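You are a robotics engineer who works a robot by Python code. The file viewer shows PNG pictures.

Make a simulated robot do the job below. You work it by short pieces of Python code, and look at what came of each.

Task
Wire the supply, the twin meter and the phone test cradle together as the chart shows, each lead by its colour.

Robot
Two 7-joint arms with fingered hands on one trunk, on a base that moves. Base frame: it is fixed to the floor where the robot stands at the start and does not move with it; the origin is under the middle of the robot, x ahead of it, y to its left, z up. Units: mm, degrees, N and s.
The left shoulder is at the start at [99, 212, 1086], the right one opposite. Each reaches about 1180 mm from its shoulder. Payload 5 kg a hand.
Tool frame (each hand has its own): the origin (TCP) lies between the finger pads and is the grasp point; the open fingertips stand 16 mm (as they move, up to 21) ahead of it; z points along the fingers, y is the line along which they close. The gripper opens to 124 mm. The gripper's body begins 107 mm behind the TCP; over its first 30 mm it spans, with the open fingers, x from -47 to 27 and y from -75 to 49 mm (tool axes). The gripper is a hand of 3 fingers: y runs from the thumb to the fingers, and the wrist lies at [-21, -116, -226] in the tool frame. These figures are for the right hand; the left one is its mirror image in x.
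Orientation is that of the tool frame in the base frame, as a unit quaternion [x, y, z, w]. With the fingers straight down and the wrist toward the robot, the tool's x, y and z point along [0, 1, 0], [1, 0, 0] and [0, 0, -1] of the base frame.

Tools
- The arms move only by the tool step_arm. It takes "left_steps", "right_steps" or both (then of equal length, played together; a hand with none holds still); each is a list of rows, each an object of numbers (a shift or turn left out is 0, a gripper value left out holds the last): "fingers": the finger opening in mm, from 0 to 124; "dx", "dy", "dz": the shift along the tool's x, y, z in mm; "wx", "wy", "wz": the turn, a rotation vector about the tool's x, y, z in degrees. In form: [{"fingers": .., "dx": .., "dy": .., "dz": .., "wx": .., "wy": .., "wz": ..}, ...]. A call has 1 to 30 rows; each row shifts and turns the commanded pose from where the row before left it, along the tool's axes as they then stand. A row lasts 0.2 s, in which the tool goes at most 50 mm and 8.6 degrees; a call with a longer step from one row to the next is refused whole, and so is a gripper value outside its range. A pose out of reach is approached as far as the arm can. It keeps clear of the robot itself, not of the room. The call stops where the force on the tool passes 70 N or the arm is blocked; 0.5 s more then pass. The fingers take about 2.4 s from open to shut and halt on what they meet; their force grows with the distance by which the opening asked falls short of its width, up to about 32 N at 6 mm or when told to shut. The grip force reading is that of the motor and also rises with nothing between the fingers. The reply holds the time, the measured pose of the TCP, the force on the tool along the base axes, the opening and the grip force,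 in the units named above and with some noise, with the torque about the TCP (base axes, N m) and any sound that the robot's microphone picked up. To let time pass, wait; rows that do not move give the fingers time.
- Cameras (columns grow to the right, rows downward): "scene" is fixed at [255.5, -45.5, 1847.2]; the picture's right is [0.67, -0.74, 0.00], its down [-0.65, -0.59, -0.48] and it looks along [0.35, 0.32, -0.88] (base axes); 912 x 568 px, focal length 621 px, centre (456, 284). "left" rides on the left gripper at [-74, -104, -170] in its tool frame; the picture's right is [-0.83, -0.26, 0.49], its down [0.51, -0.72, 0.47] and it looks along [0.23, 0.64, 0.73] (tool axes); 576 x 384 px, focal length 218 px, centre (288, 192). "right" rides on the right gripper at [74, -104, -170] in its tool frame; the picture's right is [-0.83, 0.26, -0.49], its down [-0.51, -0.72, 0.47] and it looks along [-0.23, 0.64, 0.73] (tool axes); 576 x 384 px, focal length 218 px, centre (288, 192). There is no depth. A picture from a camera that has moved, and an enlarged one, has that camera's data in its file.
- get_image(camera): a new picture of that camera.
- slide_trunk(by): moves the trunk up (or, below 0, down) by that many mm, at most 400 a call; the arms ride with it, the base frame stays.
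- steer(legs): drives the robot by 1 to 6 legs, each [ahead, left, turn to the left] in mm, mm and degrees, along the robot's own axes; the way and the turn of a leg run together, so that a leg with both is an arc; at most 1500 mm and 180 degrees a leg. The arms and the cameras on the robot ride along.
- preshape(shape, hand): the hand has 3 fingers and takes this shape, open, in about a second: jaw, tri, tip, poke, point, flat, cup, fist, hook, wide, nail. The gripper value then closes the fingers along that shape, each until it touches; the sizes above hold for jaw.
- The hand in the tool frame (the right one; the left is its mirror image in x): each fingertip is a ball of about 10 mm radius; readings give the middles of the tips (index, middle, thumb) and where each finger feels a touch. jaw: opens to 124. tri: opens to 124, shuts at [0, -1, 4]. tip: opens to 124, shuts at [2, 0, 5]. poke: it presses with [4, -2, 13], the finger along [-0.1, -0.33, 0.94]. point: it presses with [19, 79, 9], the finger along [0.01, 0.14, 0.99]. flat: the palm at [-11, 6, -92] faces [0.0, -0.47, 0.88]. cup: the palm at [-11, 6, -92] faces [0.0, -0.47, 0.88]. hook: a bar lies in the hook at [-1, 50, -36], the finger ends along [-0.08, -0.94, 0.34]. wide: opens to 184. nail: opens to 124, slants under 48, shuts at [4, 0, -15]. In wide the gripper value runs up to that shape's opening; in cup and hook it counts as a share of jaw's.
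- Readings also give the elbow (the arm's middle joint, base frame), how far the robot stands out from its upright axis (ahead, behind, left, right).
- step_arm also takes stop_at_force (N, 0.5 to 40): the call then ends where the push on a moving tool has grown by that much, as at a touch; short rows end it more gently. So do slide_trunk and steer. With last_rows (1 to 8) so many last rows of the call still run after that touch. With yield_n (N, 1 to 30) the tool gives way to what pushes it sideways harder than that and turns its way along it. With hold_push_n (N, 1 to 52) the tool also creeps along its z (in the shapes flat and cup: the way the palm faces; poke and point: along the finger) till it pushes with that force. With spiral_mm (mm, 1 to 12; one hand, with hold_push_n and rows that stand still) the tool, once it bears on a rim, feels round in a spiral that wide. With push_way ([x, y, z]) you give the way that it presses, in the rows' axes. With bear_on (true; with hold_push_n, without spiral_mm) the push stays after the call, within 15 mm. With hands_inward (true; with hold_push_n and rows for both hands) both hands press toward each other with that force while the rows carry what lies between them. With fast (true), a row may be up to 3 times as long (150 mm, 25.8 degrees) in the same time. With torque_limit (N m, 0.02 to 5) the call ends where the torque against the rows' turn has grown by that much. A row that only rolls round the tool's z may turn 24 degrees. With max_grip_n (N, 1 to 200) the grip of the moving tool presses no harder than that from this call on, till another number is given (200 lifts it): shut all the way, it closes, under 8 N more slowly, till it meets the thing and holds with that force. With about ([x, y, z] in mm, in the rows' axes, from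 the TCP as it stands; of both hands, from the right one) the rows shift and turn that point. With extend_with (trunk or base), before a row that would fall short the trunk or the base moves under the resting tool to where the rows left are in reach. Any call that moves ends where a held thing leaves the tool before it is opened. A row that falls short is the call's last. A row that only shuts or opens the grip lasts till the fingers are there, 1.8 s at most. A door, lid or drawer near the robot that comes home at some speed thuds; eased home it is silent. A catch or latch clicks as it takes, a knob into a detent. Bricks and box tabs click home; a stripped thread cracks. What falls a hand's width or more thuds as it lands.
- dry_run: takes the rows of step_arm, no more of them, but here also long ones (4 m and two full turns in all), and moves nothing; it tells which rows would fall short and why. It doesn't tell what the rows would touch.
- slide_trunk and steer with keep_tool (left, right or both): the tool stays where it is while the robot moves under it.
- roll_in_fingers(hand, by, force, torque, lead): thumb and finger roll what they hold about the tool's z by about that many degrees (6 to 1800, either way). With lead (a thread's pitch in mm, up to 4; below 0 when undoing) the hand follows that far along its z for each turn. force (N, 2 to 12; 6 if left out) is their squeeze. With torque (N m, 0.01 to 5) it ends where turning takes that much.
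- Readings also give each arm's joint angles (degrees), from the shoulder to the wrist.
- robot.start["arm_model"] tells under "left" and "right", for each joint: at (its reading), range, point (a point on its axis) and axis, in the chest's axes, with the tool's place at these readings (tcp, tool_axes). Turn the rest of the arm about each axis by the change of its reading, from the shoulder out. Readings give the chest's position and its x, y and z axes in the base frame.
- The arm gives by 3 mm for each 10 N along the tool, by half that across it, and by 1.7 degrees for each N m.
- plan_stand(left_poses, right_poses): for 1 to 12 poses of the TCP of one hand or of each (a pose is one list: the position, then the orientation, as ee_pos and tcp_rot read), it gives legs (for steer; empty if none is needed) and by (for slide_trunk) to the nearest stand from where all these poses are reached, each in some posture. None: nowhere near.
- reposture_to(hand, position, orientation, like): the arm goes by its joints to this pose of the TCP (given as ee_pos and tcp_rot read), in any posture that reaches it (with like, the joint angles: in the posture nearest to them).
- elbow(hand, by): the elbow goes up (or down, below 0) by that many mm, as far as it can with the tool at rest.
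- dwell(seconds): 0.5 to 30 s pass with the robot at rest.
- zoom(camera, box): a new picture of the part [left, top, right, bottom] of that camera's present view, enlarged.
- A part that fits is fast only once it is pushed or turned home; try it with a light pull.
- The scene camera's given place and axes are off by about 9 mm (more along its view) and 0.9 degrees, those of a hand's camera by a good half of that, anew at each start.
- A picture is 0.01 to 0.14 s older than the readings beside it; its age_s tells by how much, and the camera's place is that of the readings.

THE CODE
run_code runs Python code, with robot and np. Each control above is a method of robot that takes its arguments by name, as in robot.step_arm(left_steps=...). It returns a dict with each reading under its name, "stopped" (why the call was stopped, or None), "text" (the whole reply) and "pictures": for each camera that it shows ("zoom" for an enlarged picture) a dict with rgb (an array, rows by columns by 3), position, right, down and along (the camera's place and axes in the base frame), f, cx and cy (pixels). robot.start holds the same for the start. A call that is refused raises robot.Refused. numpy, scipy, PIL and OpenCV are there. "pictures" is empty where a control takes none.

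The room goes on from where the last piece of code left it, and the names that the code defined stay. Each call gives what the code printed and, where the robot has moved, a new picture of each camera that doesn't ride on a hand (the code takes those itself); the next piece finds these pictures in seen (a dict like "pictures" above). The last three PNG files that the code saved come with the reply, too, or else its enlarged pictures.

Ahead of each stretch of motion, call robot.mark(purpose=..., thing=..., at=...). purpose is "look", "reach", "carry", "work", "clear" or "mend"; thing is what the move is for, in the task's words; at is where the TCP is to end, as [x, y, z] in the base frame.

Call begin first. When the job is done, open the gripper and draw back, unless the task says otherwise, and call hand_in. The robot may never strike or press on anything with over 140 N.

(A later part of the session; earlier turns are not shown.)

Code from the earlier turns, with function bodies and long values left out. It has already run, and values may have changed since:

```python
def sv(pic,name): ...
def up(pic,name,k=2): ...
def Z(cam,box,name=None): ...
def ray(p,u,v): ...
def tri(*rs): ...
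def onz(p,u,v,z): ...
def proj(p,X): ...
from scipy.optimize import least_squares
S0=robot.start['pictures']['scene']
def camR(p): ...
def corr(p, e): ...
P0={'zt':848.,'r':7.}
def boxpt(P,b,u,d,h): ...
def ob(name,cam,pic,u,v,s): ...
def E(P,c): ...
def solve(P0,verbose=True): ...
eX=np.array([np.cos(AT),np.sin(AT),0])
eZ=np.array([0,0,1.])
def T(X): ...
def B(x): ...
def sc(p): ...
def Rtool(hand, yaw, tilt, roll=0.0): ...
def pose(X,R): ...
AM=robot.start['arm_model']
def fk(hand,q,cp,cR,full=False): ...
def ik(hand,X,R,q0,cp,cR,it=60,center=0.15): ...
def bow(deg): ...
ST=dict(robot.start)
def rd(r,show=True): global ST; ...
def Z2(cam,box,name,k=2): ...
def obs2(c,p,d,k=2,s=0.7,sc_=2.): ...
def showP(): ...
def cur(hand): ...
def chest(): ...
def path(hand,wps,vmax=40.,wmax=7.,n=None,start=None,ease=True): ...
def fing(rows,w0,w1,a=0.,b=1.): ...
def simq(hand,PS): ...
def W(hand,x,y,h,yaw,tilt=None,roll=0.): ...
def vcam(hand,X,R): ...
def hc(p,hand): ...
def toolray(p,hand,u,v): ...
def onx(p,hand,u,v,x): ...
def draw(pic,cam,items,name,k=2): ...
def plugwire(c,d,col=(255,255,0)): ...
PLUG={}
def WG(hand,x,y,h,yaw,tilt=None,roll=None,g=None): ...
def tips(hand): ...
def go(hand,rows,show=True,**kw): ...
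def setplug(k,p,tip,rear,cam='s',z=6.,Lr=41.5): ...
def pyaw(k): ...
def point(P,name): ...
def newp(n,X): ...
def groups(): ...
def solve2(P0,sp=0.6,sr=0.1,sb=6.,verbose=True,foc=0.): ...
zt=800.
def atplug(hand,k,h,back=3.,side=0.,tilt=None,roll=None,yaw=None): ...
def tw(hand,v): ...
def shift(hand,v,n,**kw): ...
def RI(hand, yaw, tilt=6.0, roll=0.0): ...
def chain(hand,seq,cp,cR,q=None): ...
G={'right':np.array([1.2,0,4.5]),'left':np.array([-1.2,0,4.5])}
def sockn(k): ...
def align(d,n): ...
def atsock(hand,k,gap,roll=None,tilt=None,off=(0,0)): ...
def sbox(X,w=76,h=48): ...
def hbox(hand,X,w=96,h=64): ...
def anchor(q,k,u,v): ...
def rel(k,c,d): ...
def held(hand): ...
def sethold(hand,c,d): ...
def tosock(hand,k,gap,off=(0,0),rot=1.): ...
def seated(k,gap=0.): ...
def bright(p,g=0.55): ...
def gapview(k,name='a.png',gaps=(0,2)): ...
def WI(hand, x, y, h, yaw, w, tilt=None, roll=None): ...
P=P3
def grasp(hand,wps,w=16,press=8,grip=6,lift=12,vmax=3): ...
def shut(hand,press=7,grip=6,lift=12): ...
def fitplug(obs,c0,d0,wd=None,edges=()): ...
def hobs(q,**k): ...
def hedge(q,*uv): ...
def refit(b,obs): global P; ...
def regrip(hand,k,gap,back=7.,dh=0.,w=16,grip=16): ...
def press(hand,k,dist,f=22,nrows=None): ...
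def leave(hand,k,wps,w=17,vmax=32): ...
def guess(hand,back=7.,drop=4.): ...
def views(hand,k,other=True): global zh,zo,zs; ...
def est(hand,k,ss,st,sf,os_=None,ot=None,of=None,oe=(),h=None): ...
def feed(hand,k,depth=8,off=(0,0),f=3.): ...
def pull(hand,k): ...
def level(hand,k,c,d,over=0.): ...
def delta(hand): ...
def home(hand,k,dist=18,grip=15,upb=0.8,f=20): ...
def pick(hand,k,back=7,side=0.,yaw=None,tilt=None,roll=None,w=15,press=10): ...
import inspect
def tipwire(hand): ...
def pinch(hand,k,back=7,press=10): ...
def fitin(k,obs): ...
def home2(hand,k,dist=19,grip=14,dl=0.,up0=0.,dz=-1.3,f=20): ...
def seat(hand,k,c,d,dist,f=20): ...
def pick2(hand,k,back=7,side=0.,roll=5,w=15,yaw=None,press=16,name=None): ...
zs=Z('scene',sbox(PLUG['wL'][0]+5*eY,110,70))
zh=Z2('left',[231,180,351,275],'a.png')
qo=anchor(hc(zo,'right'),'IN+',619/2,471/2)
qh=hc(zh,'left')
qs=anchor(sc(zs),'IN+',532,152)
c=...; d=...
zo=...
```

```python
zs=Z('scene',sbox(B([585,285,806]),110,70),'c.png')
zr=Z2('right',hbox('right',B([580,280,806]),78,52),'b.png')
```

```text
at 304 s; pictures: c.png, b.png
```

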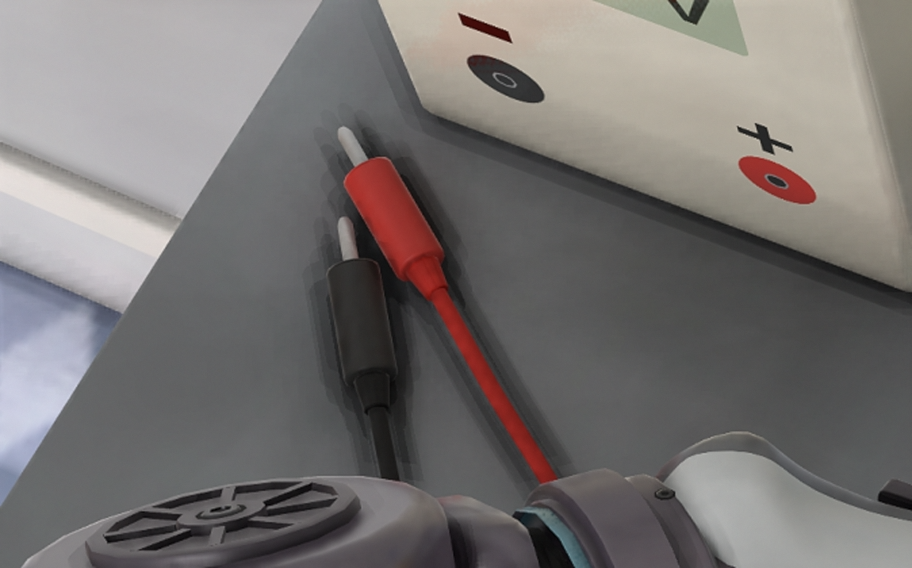

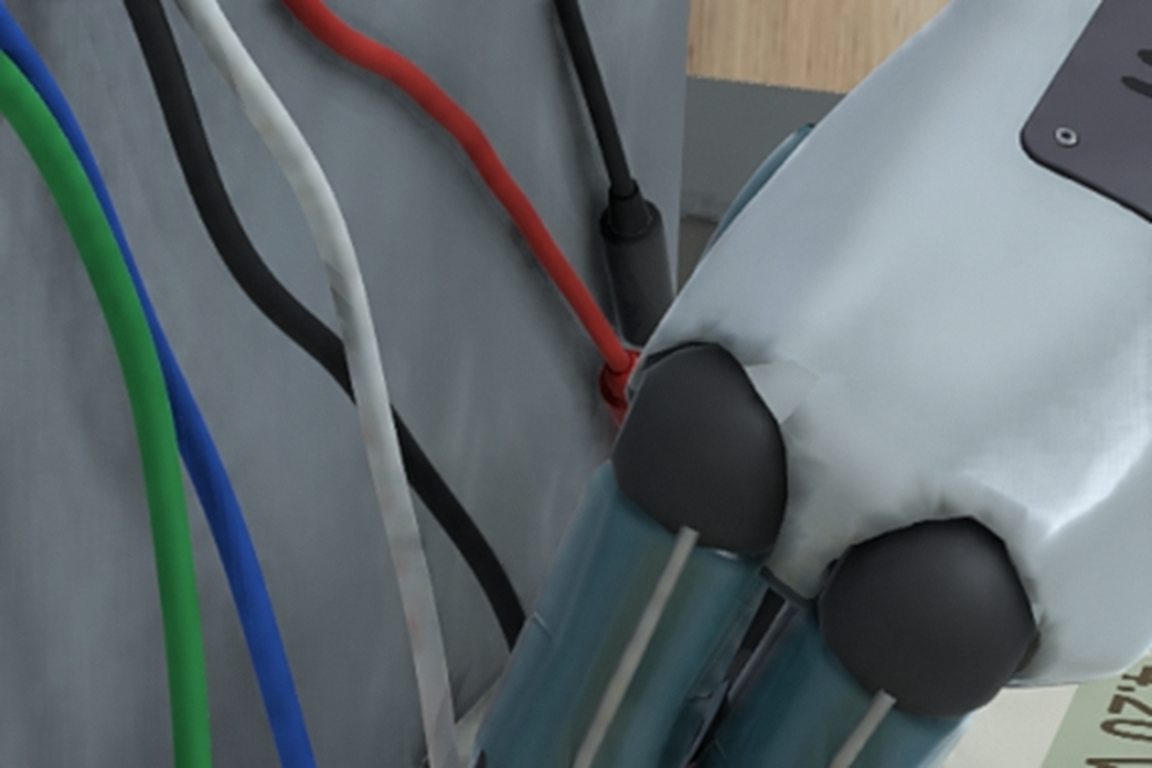

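```python
setplug('rL',zs,(342,128),(421,264));setplug('kL',zs,(345,218),(370,375))
q=corr(zs,E(P,'s'))
print('red cord',[T(onz(q,u,v,zt+2.5))[:2].round().tolist() for u,v in [(440,295),(495,390),(548,478)]])
print('black cord',[T(onz(q,u,v,zt+2.5))[:2].round().tolist() for u,v in [(377,412),(388,475)]])
print('supply foot',[T(onz(q,u,v,zt+2))[:2].round().tolist() for u,v in [(425,108),(660,195),(910,292)]])
print('edge',[T(onz(q,u,v,zt))[:2].round().tolist() for u,v in [(322,0),(180,222),(0,515)]])
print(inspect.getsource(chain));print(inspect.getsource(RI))
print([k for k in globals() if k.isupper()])
```

```text
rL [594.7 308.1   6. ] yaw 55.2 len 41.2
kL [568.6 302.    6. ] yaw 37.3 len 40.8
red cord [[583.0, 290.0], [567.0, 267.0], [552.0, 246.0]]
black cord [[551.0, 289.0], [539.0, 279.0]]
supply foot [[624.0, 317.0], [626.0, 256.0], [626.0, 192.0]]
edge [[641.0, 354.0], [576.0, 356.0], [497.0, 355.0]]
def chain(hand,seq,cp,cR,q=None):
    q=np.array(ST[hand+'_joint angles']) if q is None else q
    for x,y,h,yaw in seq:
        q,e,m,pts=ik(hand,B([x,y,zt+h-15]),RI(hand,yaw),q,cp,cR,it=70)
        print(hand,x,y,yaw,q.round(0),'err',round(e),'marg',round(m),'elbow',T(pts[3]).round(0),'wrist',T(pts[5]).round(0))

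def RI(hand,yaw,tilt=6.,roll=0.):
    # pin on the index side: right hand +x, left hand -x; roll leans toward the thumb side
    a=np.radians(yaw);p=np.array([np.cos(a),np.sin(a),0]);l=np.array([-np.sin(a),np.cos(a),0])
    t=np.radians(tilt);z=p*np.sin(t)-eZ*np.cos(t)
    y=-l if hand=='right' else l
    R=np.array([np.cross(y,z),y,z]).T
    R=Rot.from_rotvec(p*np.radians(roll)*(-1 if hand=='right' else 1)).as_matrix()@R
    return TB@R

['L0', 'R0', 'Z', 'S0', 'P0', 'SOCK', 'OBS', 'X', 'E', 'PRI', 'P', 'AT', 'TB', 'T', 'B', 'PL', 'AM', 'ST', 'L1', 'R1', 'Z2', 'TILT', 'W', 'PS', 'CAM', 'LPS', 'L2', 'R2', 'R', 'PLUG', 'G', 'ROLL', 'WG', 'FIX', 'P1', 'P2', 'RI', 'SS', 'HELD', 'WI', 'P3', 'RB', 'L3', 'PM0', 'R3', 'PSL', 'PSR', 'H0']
at 304 s; pictures: none, as the robot has not moved
```

```python
X,R=cur('left');pin=X+R@G['left']
za=Z('scene',sbox(pin+B([-35,0,40]),120,75),'c.png')
zb=Z2('right',hbox('right',pin+B([-30,-10,40]),130,86),'b.png')
```

```text
at 304 s; pictures: c.png, b.png
```

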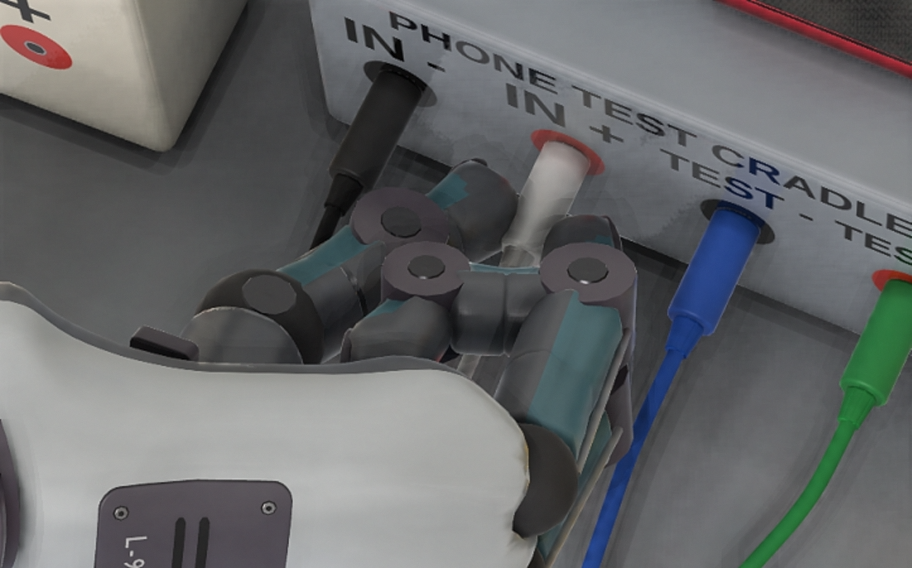

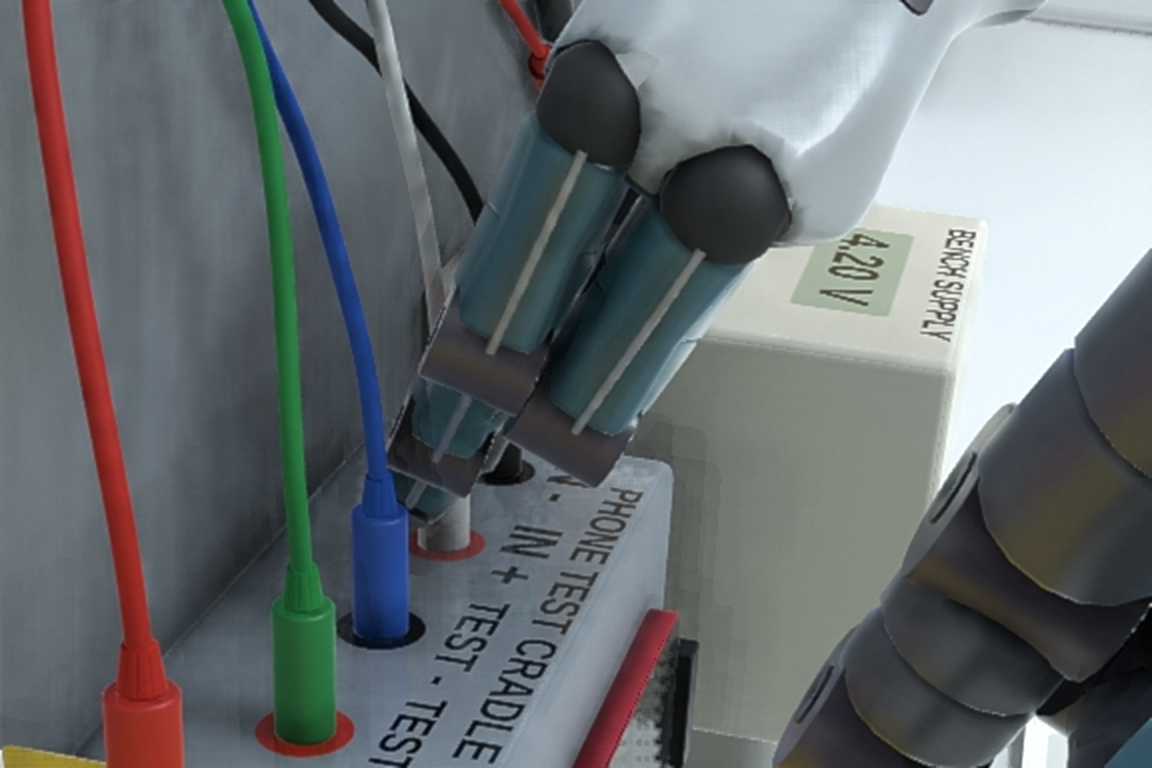

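```python
qa=anchor(sc(za),'IN+',567,152);qb=anchor(hc(zb,'right'),'IN+',446/2,541/2)
def tri2(p1,p2):
    o=least_squares(lambda x:np.r_[proj(qa,x)-p1,proj(qb,x)*2-p2],pin);return o.x,o.fun.round()
yaw0=np.degrees(np.arctan2(*T(R@np.array([np.cos(np.radians(60)),0,np.sin(np.radians(60))]))[[1,0]]));print('yaw now',yaw0)
for n,p1,p2,rad in [('midPIP',(587,270),(620,445),11),('midMCP',(535,478),(728,205),13),('idxPIP',(592,425),(520,390),11)]:
    x,e=tri2(p1,p2);v=T(x)-T(pin);a=np.radians(yaw0);al=v[0]*np.cos(a)+v[1]*np.sin(a);la=v[0]*np.sin(a)-v[1]*np.cos(a)
    print(n,e,'along %.0f lat %.0f up %.0f'%(al,la,v[2]),[ (y,round(590.7+al*np.cos(np.radians(y))+(la+3)*np.sin(np.radians(y))+rad)) for y in (45,50,55)])
```

```text
anchor px [ 1.  -3.1] mm [ 0.2 -0.7]
anchor px [-0.6 -1.6] mm [-0.3 -0.8]
yaw now 1.7436412348469315
midPIP [ 2. -2. -0. -2.] along -23 lat 26 up 48 [(45, 606), (50, 609), (55, 612)]
midMCP [-0.  1.  0.  1.] along -81 lat 38 up 69 [(45, 575), (50, 583), (55, 590)]
idxPIP [ 20. -24.  -4. -27.] along -44 lat 39 up 29 [(45, 601), (50, 606), (55, 611)]
at 304 s; pictures: none, as the robot has not moved
```

```python
w=atplug('left','kL',27,19,-1,roll=4)
rows,PS=leave('left','IN+',[WG('left',575,110,92,6),WG('left',548,225,78,26),w],w=10)
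t=robot.dry_run(left_steps=rows)['text'];print(len(rows),t)
if 'every row' in t:
    robot.mark(purpose='reach',thing='black lead free plug, lying against the red one',at=list(w[0]))
    go('left',rows);tips('left')
    zs=Z('scene',sbox(B([570,295,806]),110,70))
    draw(zs,'scene',tipwire('left')+plugwire(*PLUG['kL'])+plugwire(*PLUG['rL']),'c.png',1)
    zh=Z2('left',[231,180,351,275],'a.png')
```

```text
left margins [37, 33, 29, 25, 23, 22, 21, 22, 23, 25, 27] q [ 27.  44. -39. 117. -20. -46.  -2.] elbow [  4. 580. 968.]
11 every row is in reach
left fingertips at the last pose, as now bent (base frame): [[444.0, 441.0, 829.0], [394.0, 412.0, 874.0], [413.0, 462.0, 830.0]]
t 308.8 stop: None | pinch [549.7 291.2  28.2] F [-1.2  0.5  0.7] w 10.0 g 0.0
    ["left joints allow a turn about the tool's z of: [210.0, -220.0]"]
left index [557.9 278.8  27. ] thumb [539.9 304.2  28.7] tool [-3.6, 14.8, 4.8] [0.1, -16.2, 3.8]
at 309 s; pictures: scene, c.png, a.png
```

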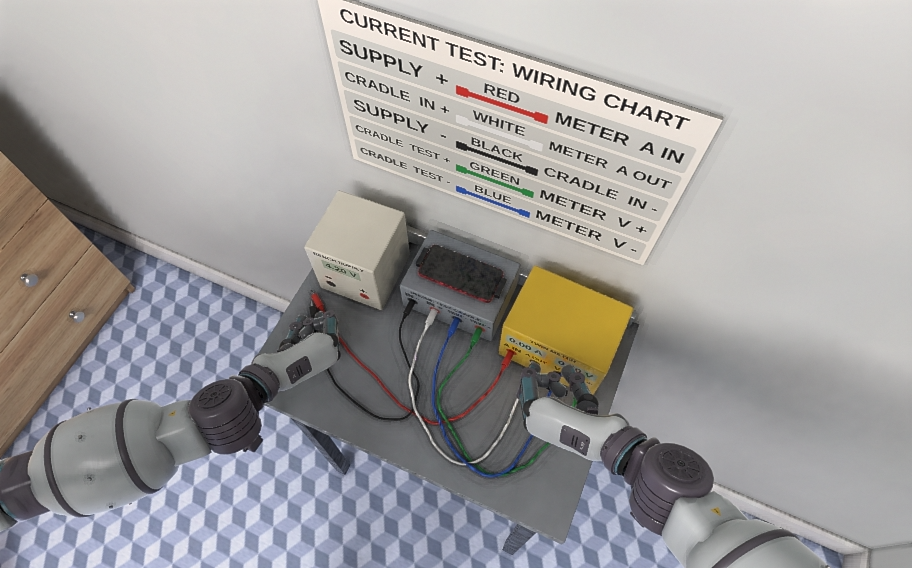

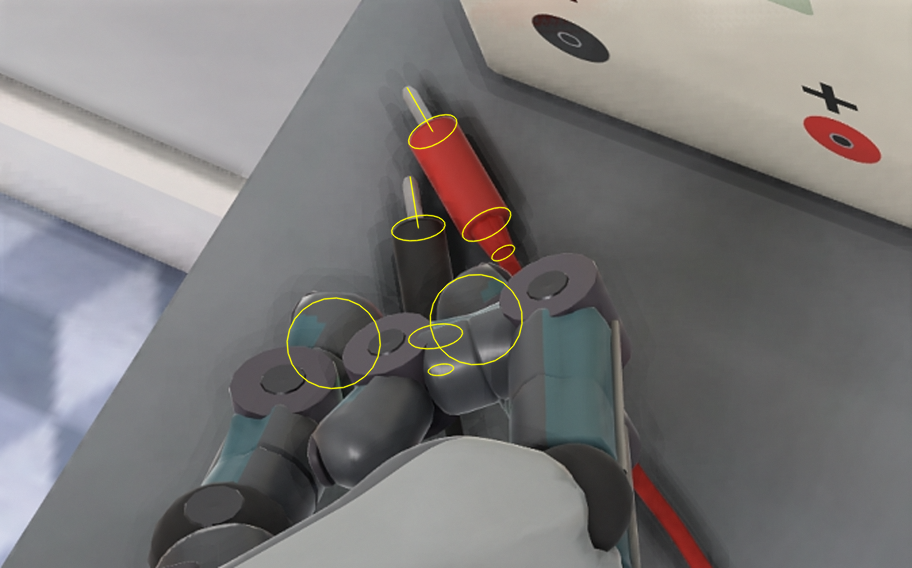

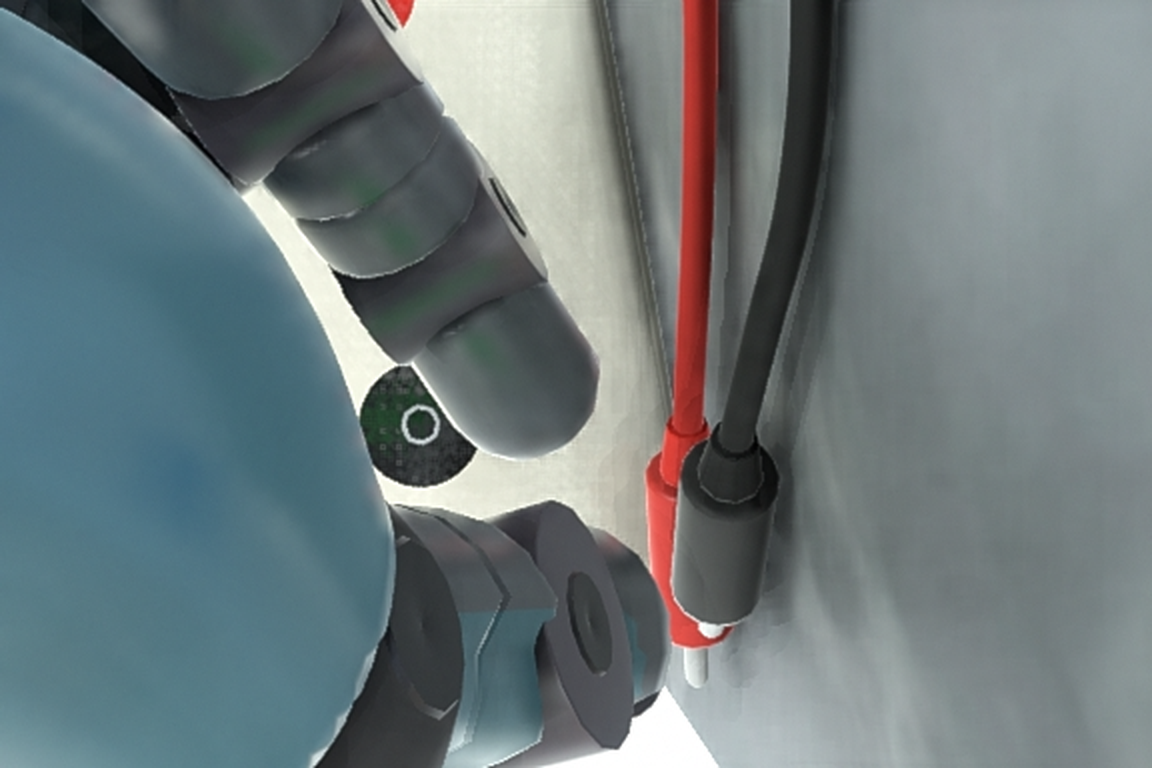

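```python
robot.mark(purpose='reach',thing='tail of the black plug',at=list(atplug('left','kL',10,19,-1,roll=4)[0]))
r=grasp('left',[atplug('left','kL',18,19,-1,roll=4),atplug('left','kL',4,19,-1,roll=4)],w=10,vmax=4)
X,R=cur('left')
if (X+R@G['left'])[2]-zt<12:
    r=go('left',[{'fingers':0}],max_grip_n=4);tips('left')
    robot.mark(purpose='work',thing='black plug slid clear of the red one',at=list(X+B([-40,5,2])))
    r=go('left',shift('left',[-3,0,2.5],1)+shift('left',[-37,5,0],4));tips('left')
zs=Z('scene',sbox(B([560,295,806]),110,70))
draw(zs,'scene',tipwire('left')+plugwire(*PLUG['rL']),'c.png',1)
zh=Z2('left',[231,180,351,275],'a.png')
```

```text
t 311.1 stop: stopped in row 7 (left hand): the force on the tool changed by as much as was asked; the commanded pose now lies on the row's line, as far along as the tool got | pinch [552.5 291.2   9.1] F [-0.5 -0.2  2. ] w 6.9 g 0.0
    ["left joints allow a turn about the tool's z of: [210.0, -220.0]", "stopped in row 7 (left hand): the force on the tool changed by as much as was asked; the commanded pose now lies on the row's line, as far along as the tool got", 'left_touch: [[-10.6, 13.7, 9.5], -, [-3.8, -20.0, 14.8]]']
left index [562.2 279.5   9. ] thumb [543.8 304.4  10. ] tool [-2.0, 15.1, 5.7] [1.1, -15.7, 4.3]
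t 311.9 stop: None | pinch [553.5 290.5   8.8] F [ 1.1 -1.6  3.8] w 0.2 g 4.2
    ["left joints allow a turn about the tool's z of: [210.0, -220.0]", 'left_mean force: [0.5, -0.86, 3.24]', 'left_touch: [[-5.8, 5.4, 8.8], -, [-2.0, -5.8, 8.3]]']
left index [559.4 283.9   7. ] thumb [546.3 301.4   9.9] tool [-3.0, 8.7, 6.4] [1.0, -12.9, 4.2]
t 313.4 stop: None | pinch [513.8 294.3  11. ] F [ 0.9 -0.6 -0.5] w 0.2 g 3.3
    ["left joints allow a turn about the tool's z of: [210.0, -100.0]", 'left_touch: [[-3.2, -0.2, 8.2], -, [-3.1, -4.2, 7.1]]']
left index [519.4 288.1  10. ] thumb [506.8 304.4  11.2] tool [-2.3, 8.2, 5.9] [0.0, -12.2, 4.5]
at 313 s; pictures: scene, c.png, a.png
```

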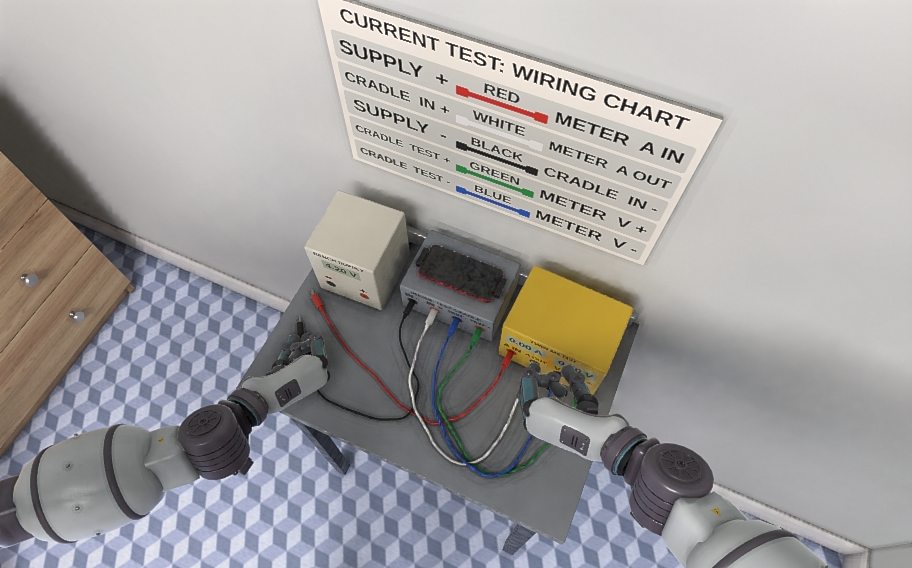

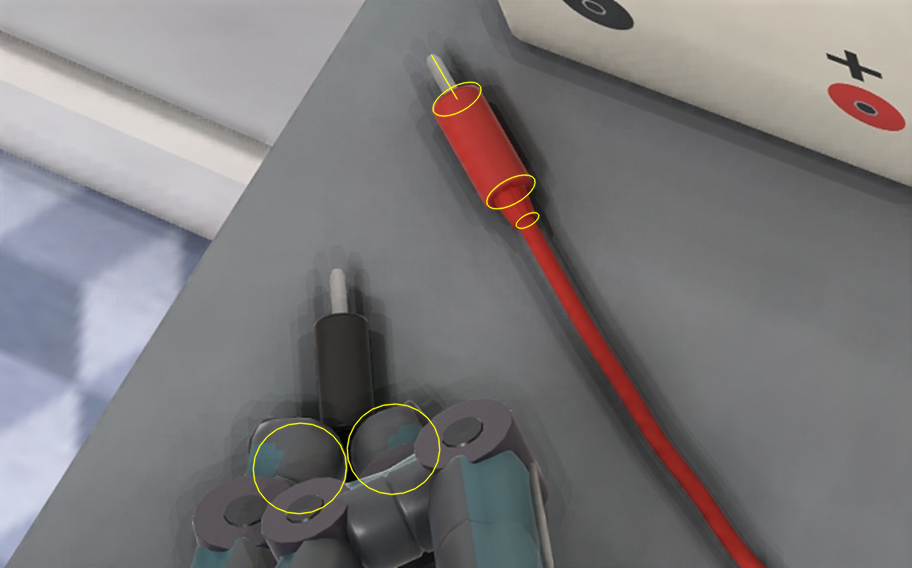

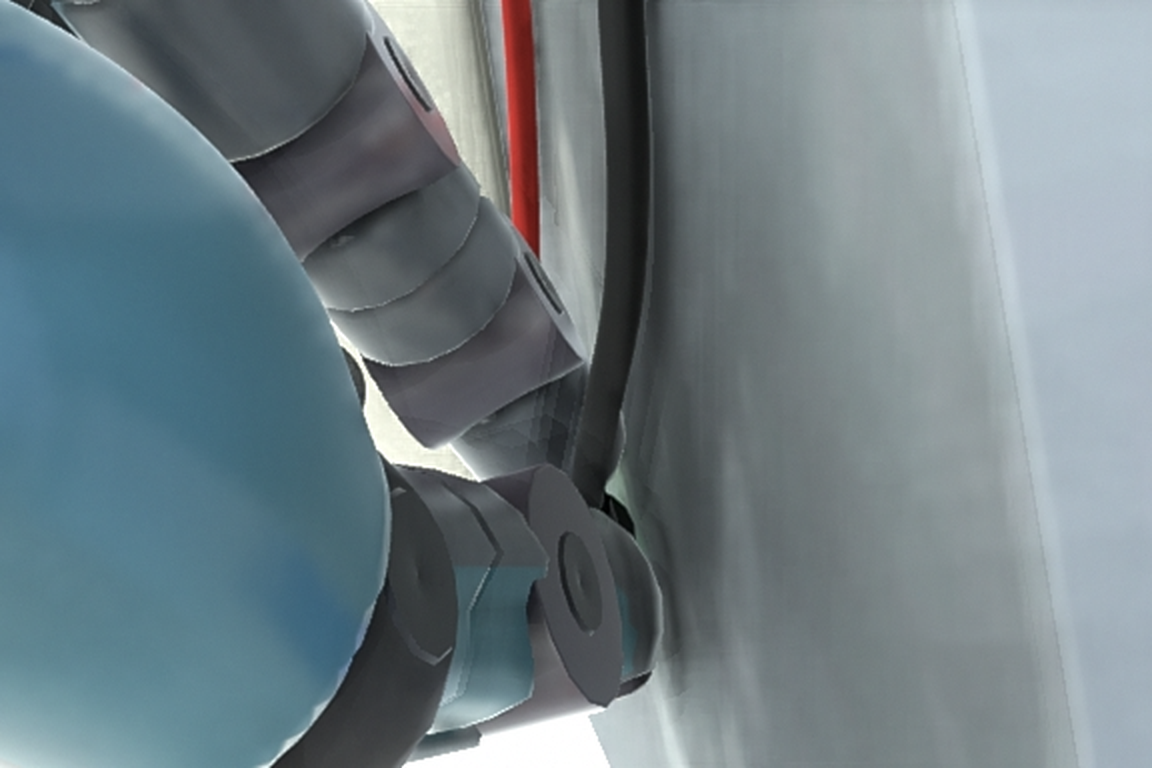

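```python
wr=WG('right',678,245,178,0,15,0)
rowsR,PSR=path('right',[WG('right',590,-30,190,14,45,2),WG('right',645,150,200,4,22,0),wr],vmax=32,wmax=6);fing(rowsR,30,44,0.2,0.7);simq('right',PSR)
print(len(rowsR),robot.dry_run(right_steps=rowsR)['text'])
qq=np.array(ST['right_joint angles']);cp,cR=chest()
for X,R in PSR: qq,e,m,pts=ik('right',X,R,qq,cp,cR,it=16,center=0.05)
print([T(p_).round() for p_ in pts]);print([proj(sc(S0),p_).round() for p_ in pts],proj(sc(S0),point(P,'S+')).round())
wl=atplug('left','rL',27,8,roll=4)
rowsL,PSL=path('left',[WG('left',518,294,30,39,60,4),WG('left',560,293,37,49,60,4),wl],vmax=14,wmax=4);simq('left',PSL);print(len(rowsL))
print([T(point(P,k)).round() for k in P0 if False]);print({k:round(v,1) for k,v in P.items() if k[0]=='S'})
```

```text
right margins [29, 25, 20, 16, 13, 11, 9, 7, 4, 2, -1, -1, -1, -1, 0, 0] q [ 132.   -4. -147.   75.   12.   19.   86.] elbow [ 382. -111. 1475.]
16 every row is in reach
right fingertips at the last pose, as now bent (base frame): [[556.0, 469.0, 979.0], [564.0, 443.0, 1042.0], [573.0, 423.0, 981.0]]
[array([ -68.,  -79., 1316.]), array([ -68., -163., 1316.]), array([  64., -153., 1372.]), array([ 382., -111., 1475.]), array([ 485.,  -36., 1403.]), array([ 640.,  129., 1206.]), array([ 652.,  162., 1164.])]
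[array([ 172., 1108.]), array([ 301., 1197.]), array([382., 929.]), array([526., 345.]), array([476., 240.]), array([397., 183.]), array([381., 188.])] [365. 296.]
left margins [23, 22, 23, 24, 26, 28, 30, 31, 33] q [ 31.  32. -37. 111. -27. -62.  -1.] elbow [ 40. 500. 915.]
9
[]
{'Sx': np.float64(489.8), 'Sy': np.float64(499.2), 'Sa': np.float64(19.5), 'Sw': np.float64(127.9), 'Sd': np.float64(127.6), 'Sh': np.float64(148.7), 'Ssh': np.float64(39.8)}
at 313 s; pictures: scene
```

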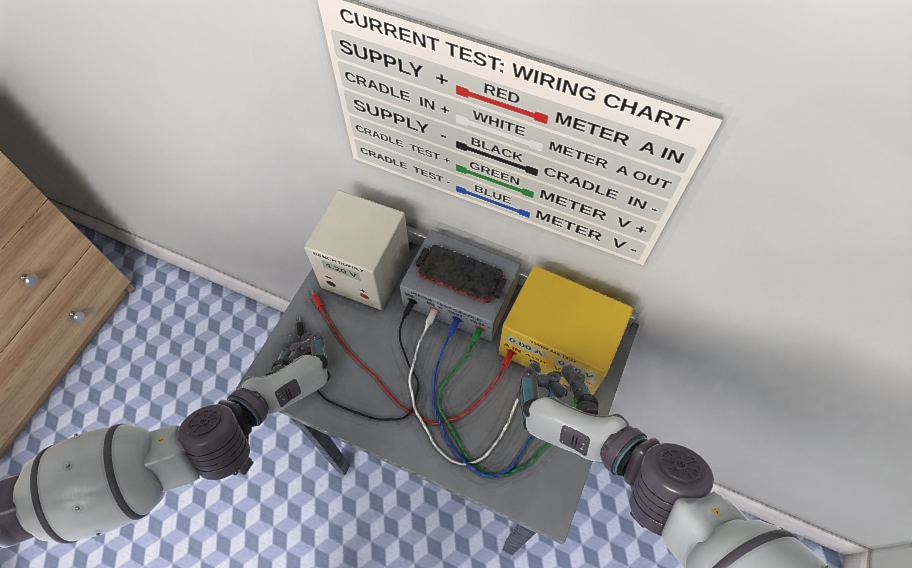

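```python
print(AM['right']['range'])
for yaw,tilt,x,y in [(15,25,672,245),(20,30,672,240),(25,35,672,240),(10,35,672,240),(30,45,675,240)]:
    wr=WG('right',x,y,178,yaw,tilt,0)
    rowsR,PSR=path('right',[WG('right',590,-30,188,20,52,2),WG('right',642,150,198,yaw,tilt+5,0),wr],vmax=32,wmax=6);print(yaw,tilt,end=' ');simq('right',PSR)
    q=vcam('right',*wr);print('   cam',T(q['position']).round(),[proj(q,point(P,k)).round() for k in ('S+','S-')])
```

```text
[[-66.0, 170.0], [-23.0, 147.0], [-147.0, 147.0], [2.0, 144.0], [-164.0, 164.0], [-115.0, 115.0], [-172.0, 172.0]]
15 25 right margins [31, 28, 25, 22, 20, 17, 15, 12, 10, 7, 5, 5, 4, 5, 5, 5] q [ 130.    1. -142.   79.   12.   18.   64.] elbow [ 389. -148. 1462.]
   cam [ 564.  108. 1105.] [array([168., 233.]), array([207., 200.])]
20 30 right margins [31, 28, 25, 23, 20, 18, 16, 14, 12, 10, 9, 8, 8, 8, 8, 8] q [ 128.    5. -139.   81.   10.   17.   56.] elbow [ 393. -177. 1450.]
   cam [ 566.   91. 1093.] [array([168., 220.]), array([208., 193.])]
25 35 right margins [31, 28, 25, 23, 20, 19, 17, 16, 15, 14, 13, 12, 12, 12, 12, 12] q [ 126.    8. -135.   82.    7.   16.   49.] elbow [ 397. -204. 1430.]
   cam [ 571.   78. 1079.] [array([164., 210.]), array([207., 188.])]
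10 35 right margins [31, 28, 25, 23, 20, 19, 18, 18, 17, 16, 15, 14, 13, 12, 11, 9] q [ 129.    6. -138.   87.   36.    0.   33.] elbow [ 391. -184. 1455.]
   cam [ 533.  110. 1079.] [array([157., 220.]), array([197., 184.])]
30 45 right margins [31, 28, 25, 23, 20, 20, 20, 21, 21, 21, 21, 21, 21, 20, 20, 20] q [ 120.   14. -127.   85.    4.   12.   36.] elbow [ 399. -252. 1385.]
   cam [ 576.   62. 1050.] [array([156., 190.]), array([202., 175.])]
at 313 s; pictures: none, as the robot has not moved
```

```python
wr=WG('right',678,243,176,25,35,0)
rowsR,PSR=path('right',[WG('right',590,-30,186,22,52,2),WG('right',645,150,196,25,39,0),wr],vmax=32,wmax=6);fing(rowsR,30,44,0.2,0.7)
wl=atplug('left','rL',26,8,roll=4)
rowsL,PSL=path('left',[WG('left',516,293,29,38,60,4),WG('left',560,291,36,49,60,4),wl],vmax=10,wmax=4);fing(rowsL,15,15)
rowsL=[{'fingers':12},{'fingers':15}]+rowsL
N=max(len(rowsL),len(rowsR));rowsL+=[{}]*(N-len(rowsL));rowsR+=[{}]*(N-len(rowsR))
t=robot.dry_run(left_steps=rowsL,right_steps=rowsR)['text'];print(N,t)
if 'every row' in t:
    robot.mark(purpose='reach',thing='red lead free plug (left hand), top of the supply (right hand)',at=list(wl[0]))
    r=rd(robot.step_arm(left_steps=rowsL,right_steps=rowsR));tips('left');tips('right')
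    zs=Z('scene',sbox(B([570,295,806]),110,70))
    draw(zs,'scene',tipwire('left')+plugwire(*PLUG['rL']),'c.png',1)
    zh=Z2('left',[231,180,351,275],'a.png')
    p=robot.get_image(camera='right')['pictures']['right'];up(p,'b.png',2)
```

```text
16 every row is in reach
left fingertips at the last pose, as now bent (base frame): [[471.0, 473.0, 824.0], [442.0, 426.0, 872.0], [451.0, 480.0, 825.0]]
right fingertips at the last pose, as now bent (base frame): [[548.0, 462.0, 977.0], [551.0, 426.0, 1035.0], [583.0, 427.0, 979.0]]
t 317.7 stopped: None
  left T [589.5 302.  827.8] F [-0.2  0.4 -0.3] w 17.8 g 0.1 q [ 31.  33. -37. 110. -27. -61.  -0.]
  right T [673.9 242.3 982.2] F [ 0.7 -0.2  0. ] w 45.3 g 0.2 q [ 126.    7. -137.   80.   15.   17.   42.]
left index [606.5 294.3  25. ] thumb [576.1 314.9  25.2] tool [-1.8, 18.1, 5.0] [0.3, -18.5, 3.3]
right index [662.5 271.6 178.3] thumb [689.8 213.2 179.3] tool [0.5, 31.3, 4.6] [0.0, -33.1, 3.4]
at 318 s; pictures: scene, c.png, a.png, b.png
```

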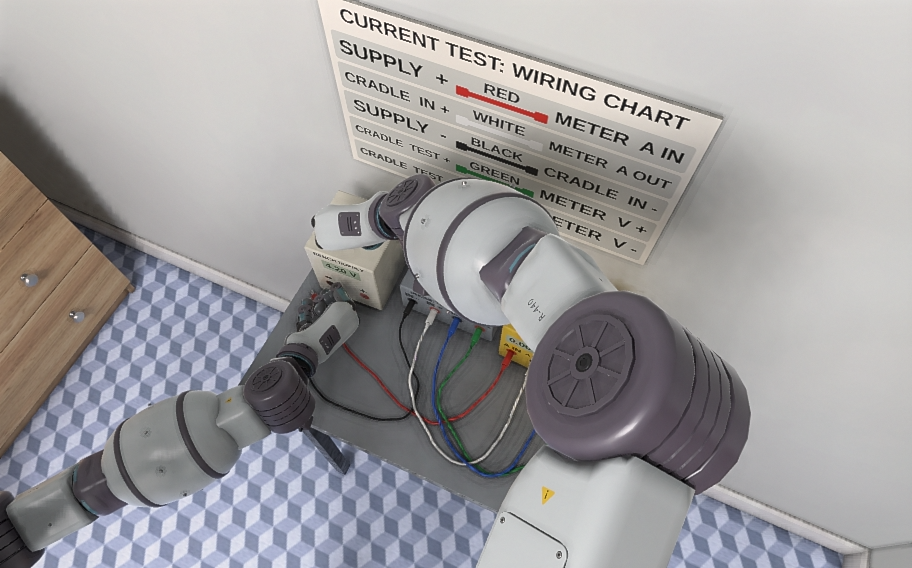

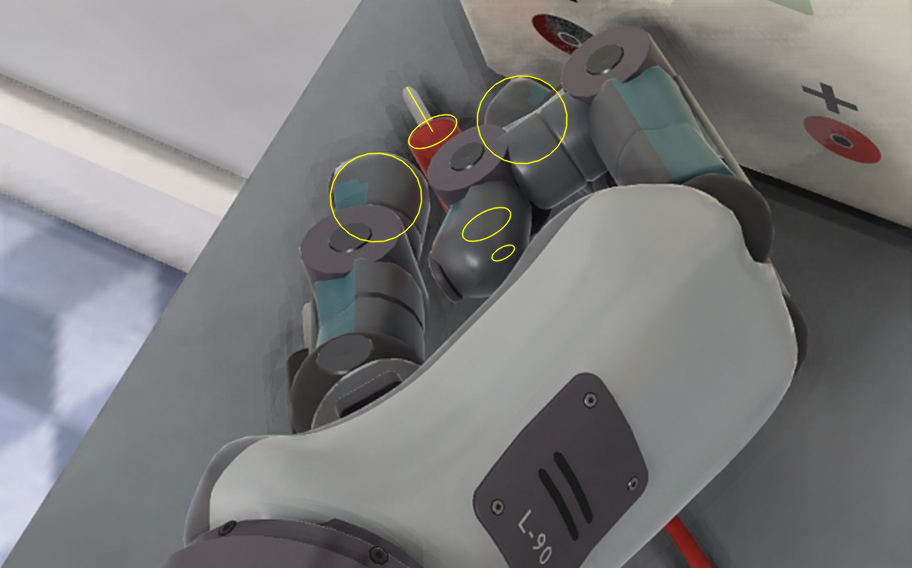

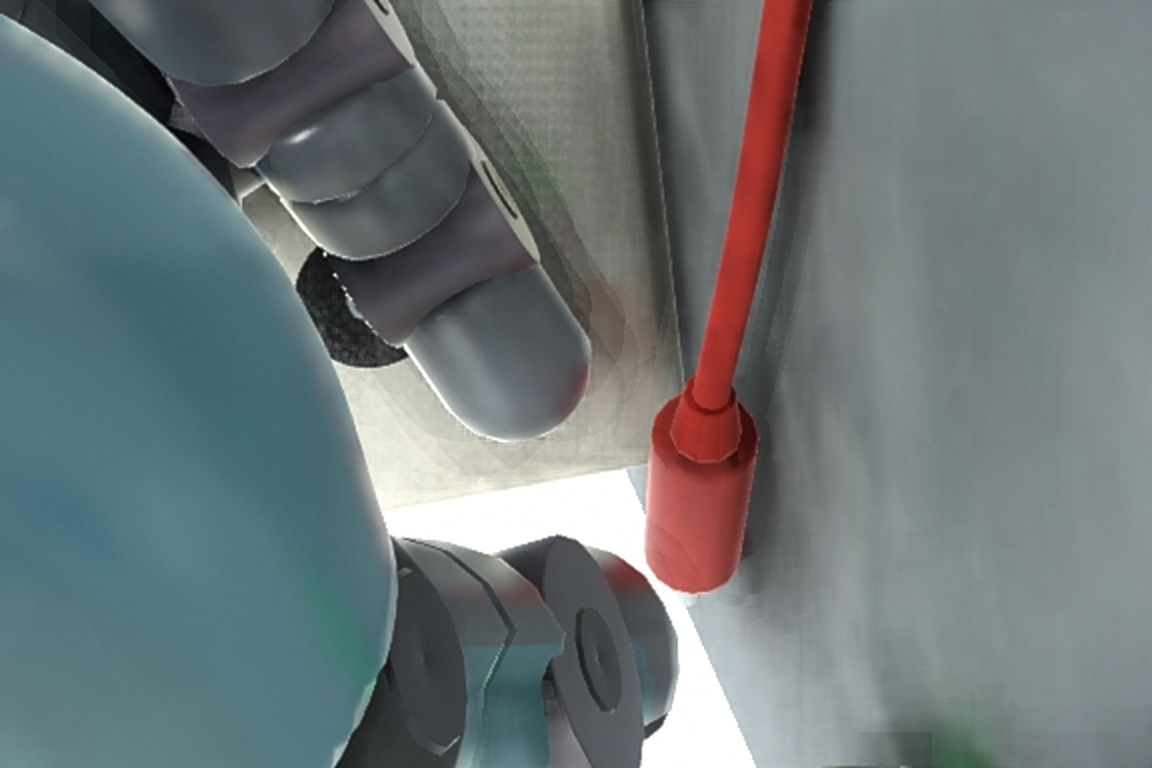

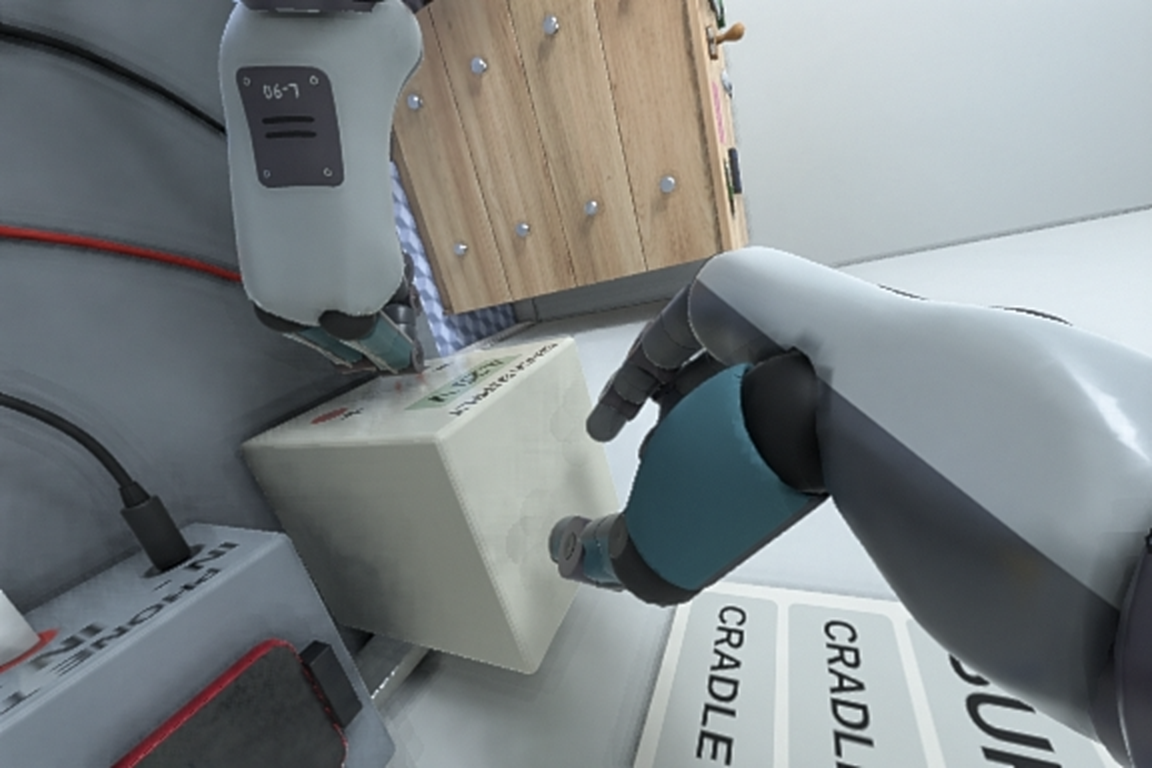

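```python
robot.mark(purpose='reach',thing='top of the supply, to steady it',at=list(cur('right')[0]+B([0,8,-21])))
r=go('right',shift('right',[0,8,-10],2)+shift('right',[0,0,-18],4),stop_at_force=5);tips('right')
if r['stopped']:
    robot.mark(purpose='work',thing='supply held down',at=list(cur('right')[0]))
    r=go('right',[{},{},{},{}],hold_push_n=20,bear_on=True,push_way=tw('right',-eZ));tips('right')
    robot.mark(purpose='reach',thing='red lead free plug',at=list(atplug('left','rL',10,7)[0]))
    r=grasp('left',[atplug('left','rL',18,7.5,-0.3,roll=4),atplug('left','rL',3,7.5,-0.3,roll=4)],w=15,vmax=3.5)
    ok=pinch('left','rL',back=7.5,press=12)
    zs=Z('scene',sbox(B([585,300,806]),110,70))
    draw(zs,'scene',tipwire('left')+(plugwire(*held('left')) if ok else []),'c.png',1)
    zh=Z2('left',[231,180,351,275],'a.png')
    print(T(ST['right_force']))
```

```text
t 319.4 stop: stopped in row 5 (right hand): the force on the tool changed by as much as was asked; the commanded pose now lies on the row's line, as far along as the tool got | pinch [675.7 251.2 161.5] F [ 0.5 -0.4  1.1] w 42.4 g 0.0
    ["right joints allow a turn about the tool's z of: [230.0, -250.0]", "stopped in row 5 (right hand): the force on the tool changed by as much as was asked; the commanded pose now lies on the row's line, as far along as the tool got", 'right_touch: [[4.6, 34.1, 17.0], -, -]']
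right index [662.9 279.8 162. ] thumb [690.1 221.4 162.9] tool [0.5, 31.3, 4.6] [0.0, -33.1, 3.4]
t 320.7 stop: None | pinch [675.1 255.8 161.9] F [-0.3  5.6 19.2] w 38.0 g 0.0
    ["right joints allow a turn about the tool's z of: [230.0, -250.0]", 'right_mean force: [-0.76, 1.71, 15.29]', 'right_still pressing with: 20', 'right_touch: [[5.8, 29.4, 16.2], -, [5.5, -22.1, 13.5]]']
right index [663.9 280.7 162.9] thumb [682.2 238.1 165. ] tool [0.6, 27.3, 4.5] [0.1, -19.0, 1.0]
t 322.9 stop: stopped in row 7 (left hand): the force on the tool changed by as much as was asked; the commanded pose now lies on the row's line, as far along as the tool got | pinch [590.8 300.7   8.5] F [ 1.6 -0.   4.1] w 15.7 g 4.6
    ["left joints allow a turn about the tool's z of: [220.0, -190.0]", "stopped in row 7 (left hand): the force on the tool changed by as much as was asked; the commanded pose now lies on the row's line, as far along as the tool got", 'left_touch: [[-6.5, 18.0, 15.0], -, [-4.0, -14.9, 11.5]]']
left index [603.9 291.3   7.5] thumb [579.4 309.   10.5] tool [-3.2, 16.0, 5.4] [1.5, -13.9, 3.3]
t 324.6 stop: None | pinch [592.4 300.5   8.2] F [ 1.  -0.4 11.3] w 12.9 g 5.8
    ["left joints allow a turn about the tool's z of: [220.0, -190.0]", 'left_mean force: [0.47, -0.69, 10.17]', 'left_touch: [[-6.3, 15.4, 13.2], -, [-2.8, -5.1, 4.2]]']
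left index [604.2 291.2   7.8] thumb [580.4 307.5  10.2] tool [-3.0, 14.9, 4.5] [0.9, -13.7, 2.1]
t 326.2 stop: None | pinch [593.  301.9  15.1] F [-0.5 -0.3 -0.1] w 10.0 g 3.2
    ["left joints allow a turn about the tool's z of: [220.0, -190.0]", 'left_touch: [[-4.0, 5.9, 5.9], -, [-2.5, -5.3, 5.2]]']
left index [603.8 293.4  15. ] thumb [581.3 309.6  15.7] tool [-2.6, 13.7, 4.4] [0.0, -13.9, 3.4]
held True
[-0.  -1.9 20.8]
at 326 s; pictures: scene, c.png, a.png
```

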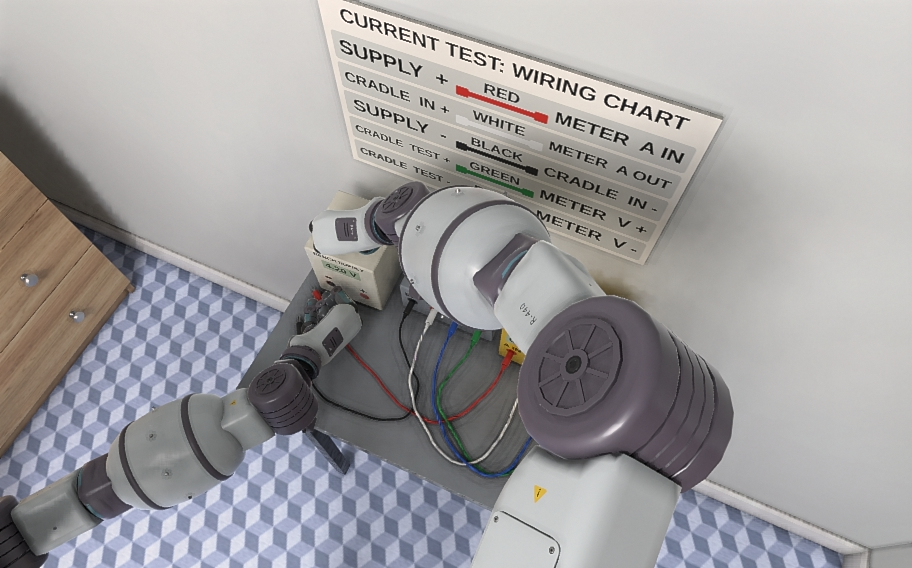

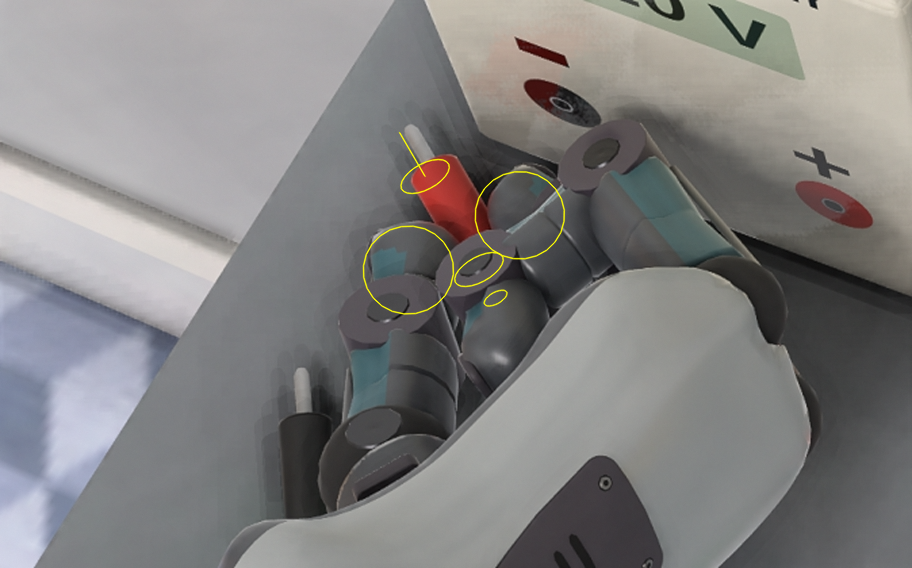

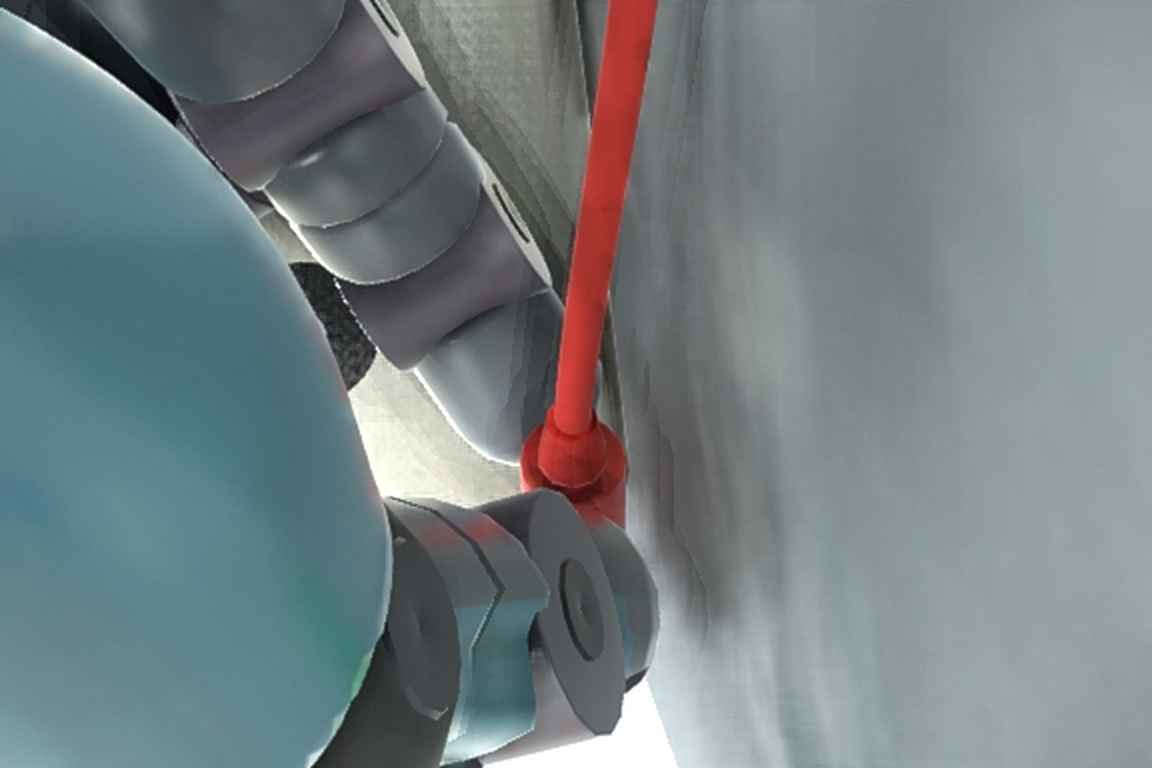

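```python
w=atsock('left','S+',8,roll=4,off=(1.,1.5))
rows,PS=path('left',[WG('left',580,290,32,49,60,4),WG('left',560,252,50,22,60,4),WG('left',567,222,47,2,60,4),w],vmax=16,wmax=5.5)
simq('left',PS);print(len(rows));t=robot.dry_run(left_steps=rows)['text'];print(t)
if 'every row' in t:
    robot.mark(purpose='carry',thing='red lead plug to SUPPLY +',at=list(w[0]))
    r=go('left',[{'fingers':0}]+rows,max_grip_n=10);tips('left')
    views('left','S+');print(T(ST['right_force']))
```

```text
left margins [33, 31, 30, 29, 27, 26, 26, 26, 27, 28, 30, 31, 32, 34] q [ 52.  57. -65. 110.  11. -11. -21.] elbow [  94.  647. 1089.]
14
every row is in reach
left fingertips at the last pose, as now bent (base frame): [[487.0, 379.0, 844.0], [431.0, 381.0, 890.0], [477.0, 406.0, 846.0]]
t 329.7 stop: None | pinch [583.1 220.3  44.5] F [ 0.5 -0.2 -1. ] w 5.7 g 4.6
    ["left joints allow a turn about the tool's z of: [220.0, -80.0]", 'left_touch: [[-4.2, 6.3, 5.6], -, [-2.4, -5.5, 5.4]]']
left index [582.6 207.3  43.3] thumb [581.7 233.8  44.7] tool [-3.3, 12.9, 4.8] [-0.9, -13.5, 3.1]
[ 0.9 -0.5 20.9]
at 330 s; pictures: scene, a.png, b.png, c.png
```

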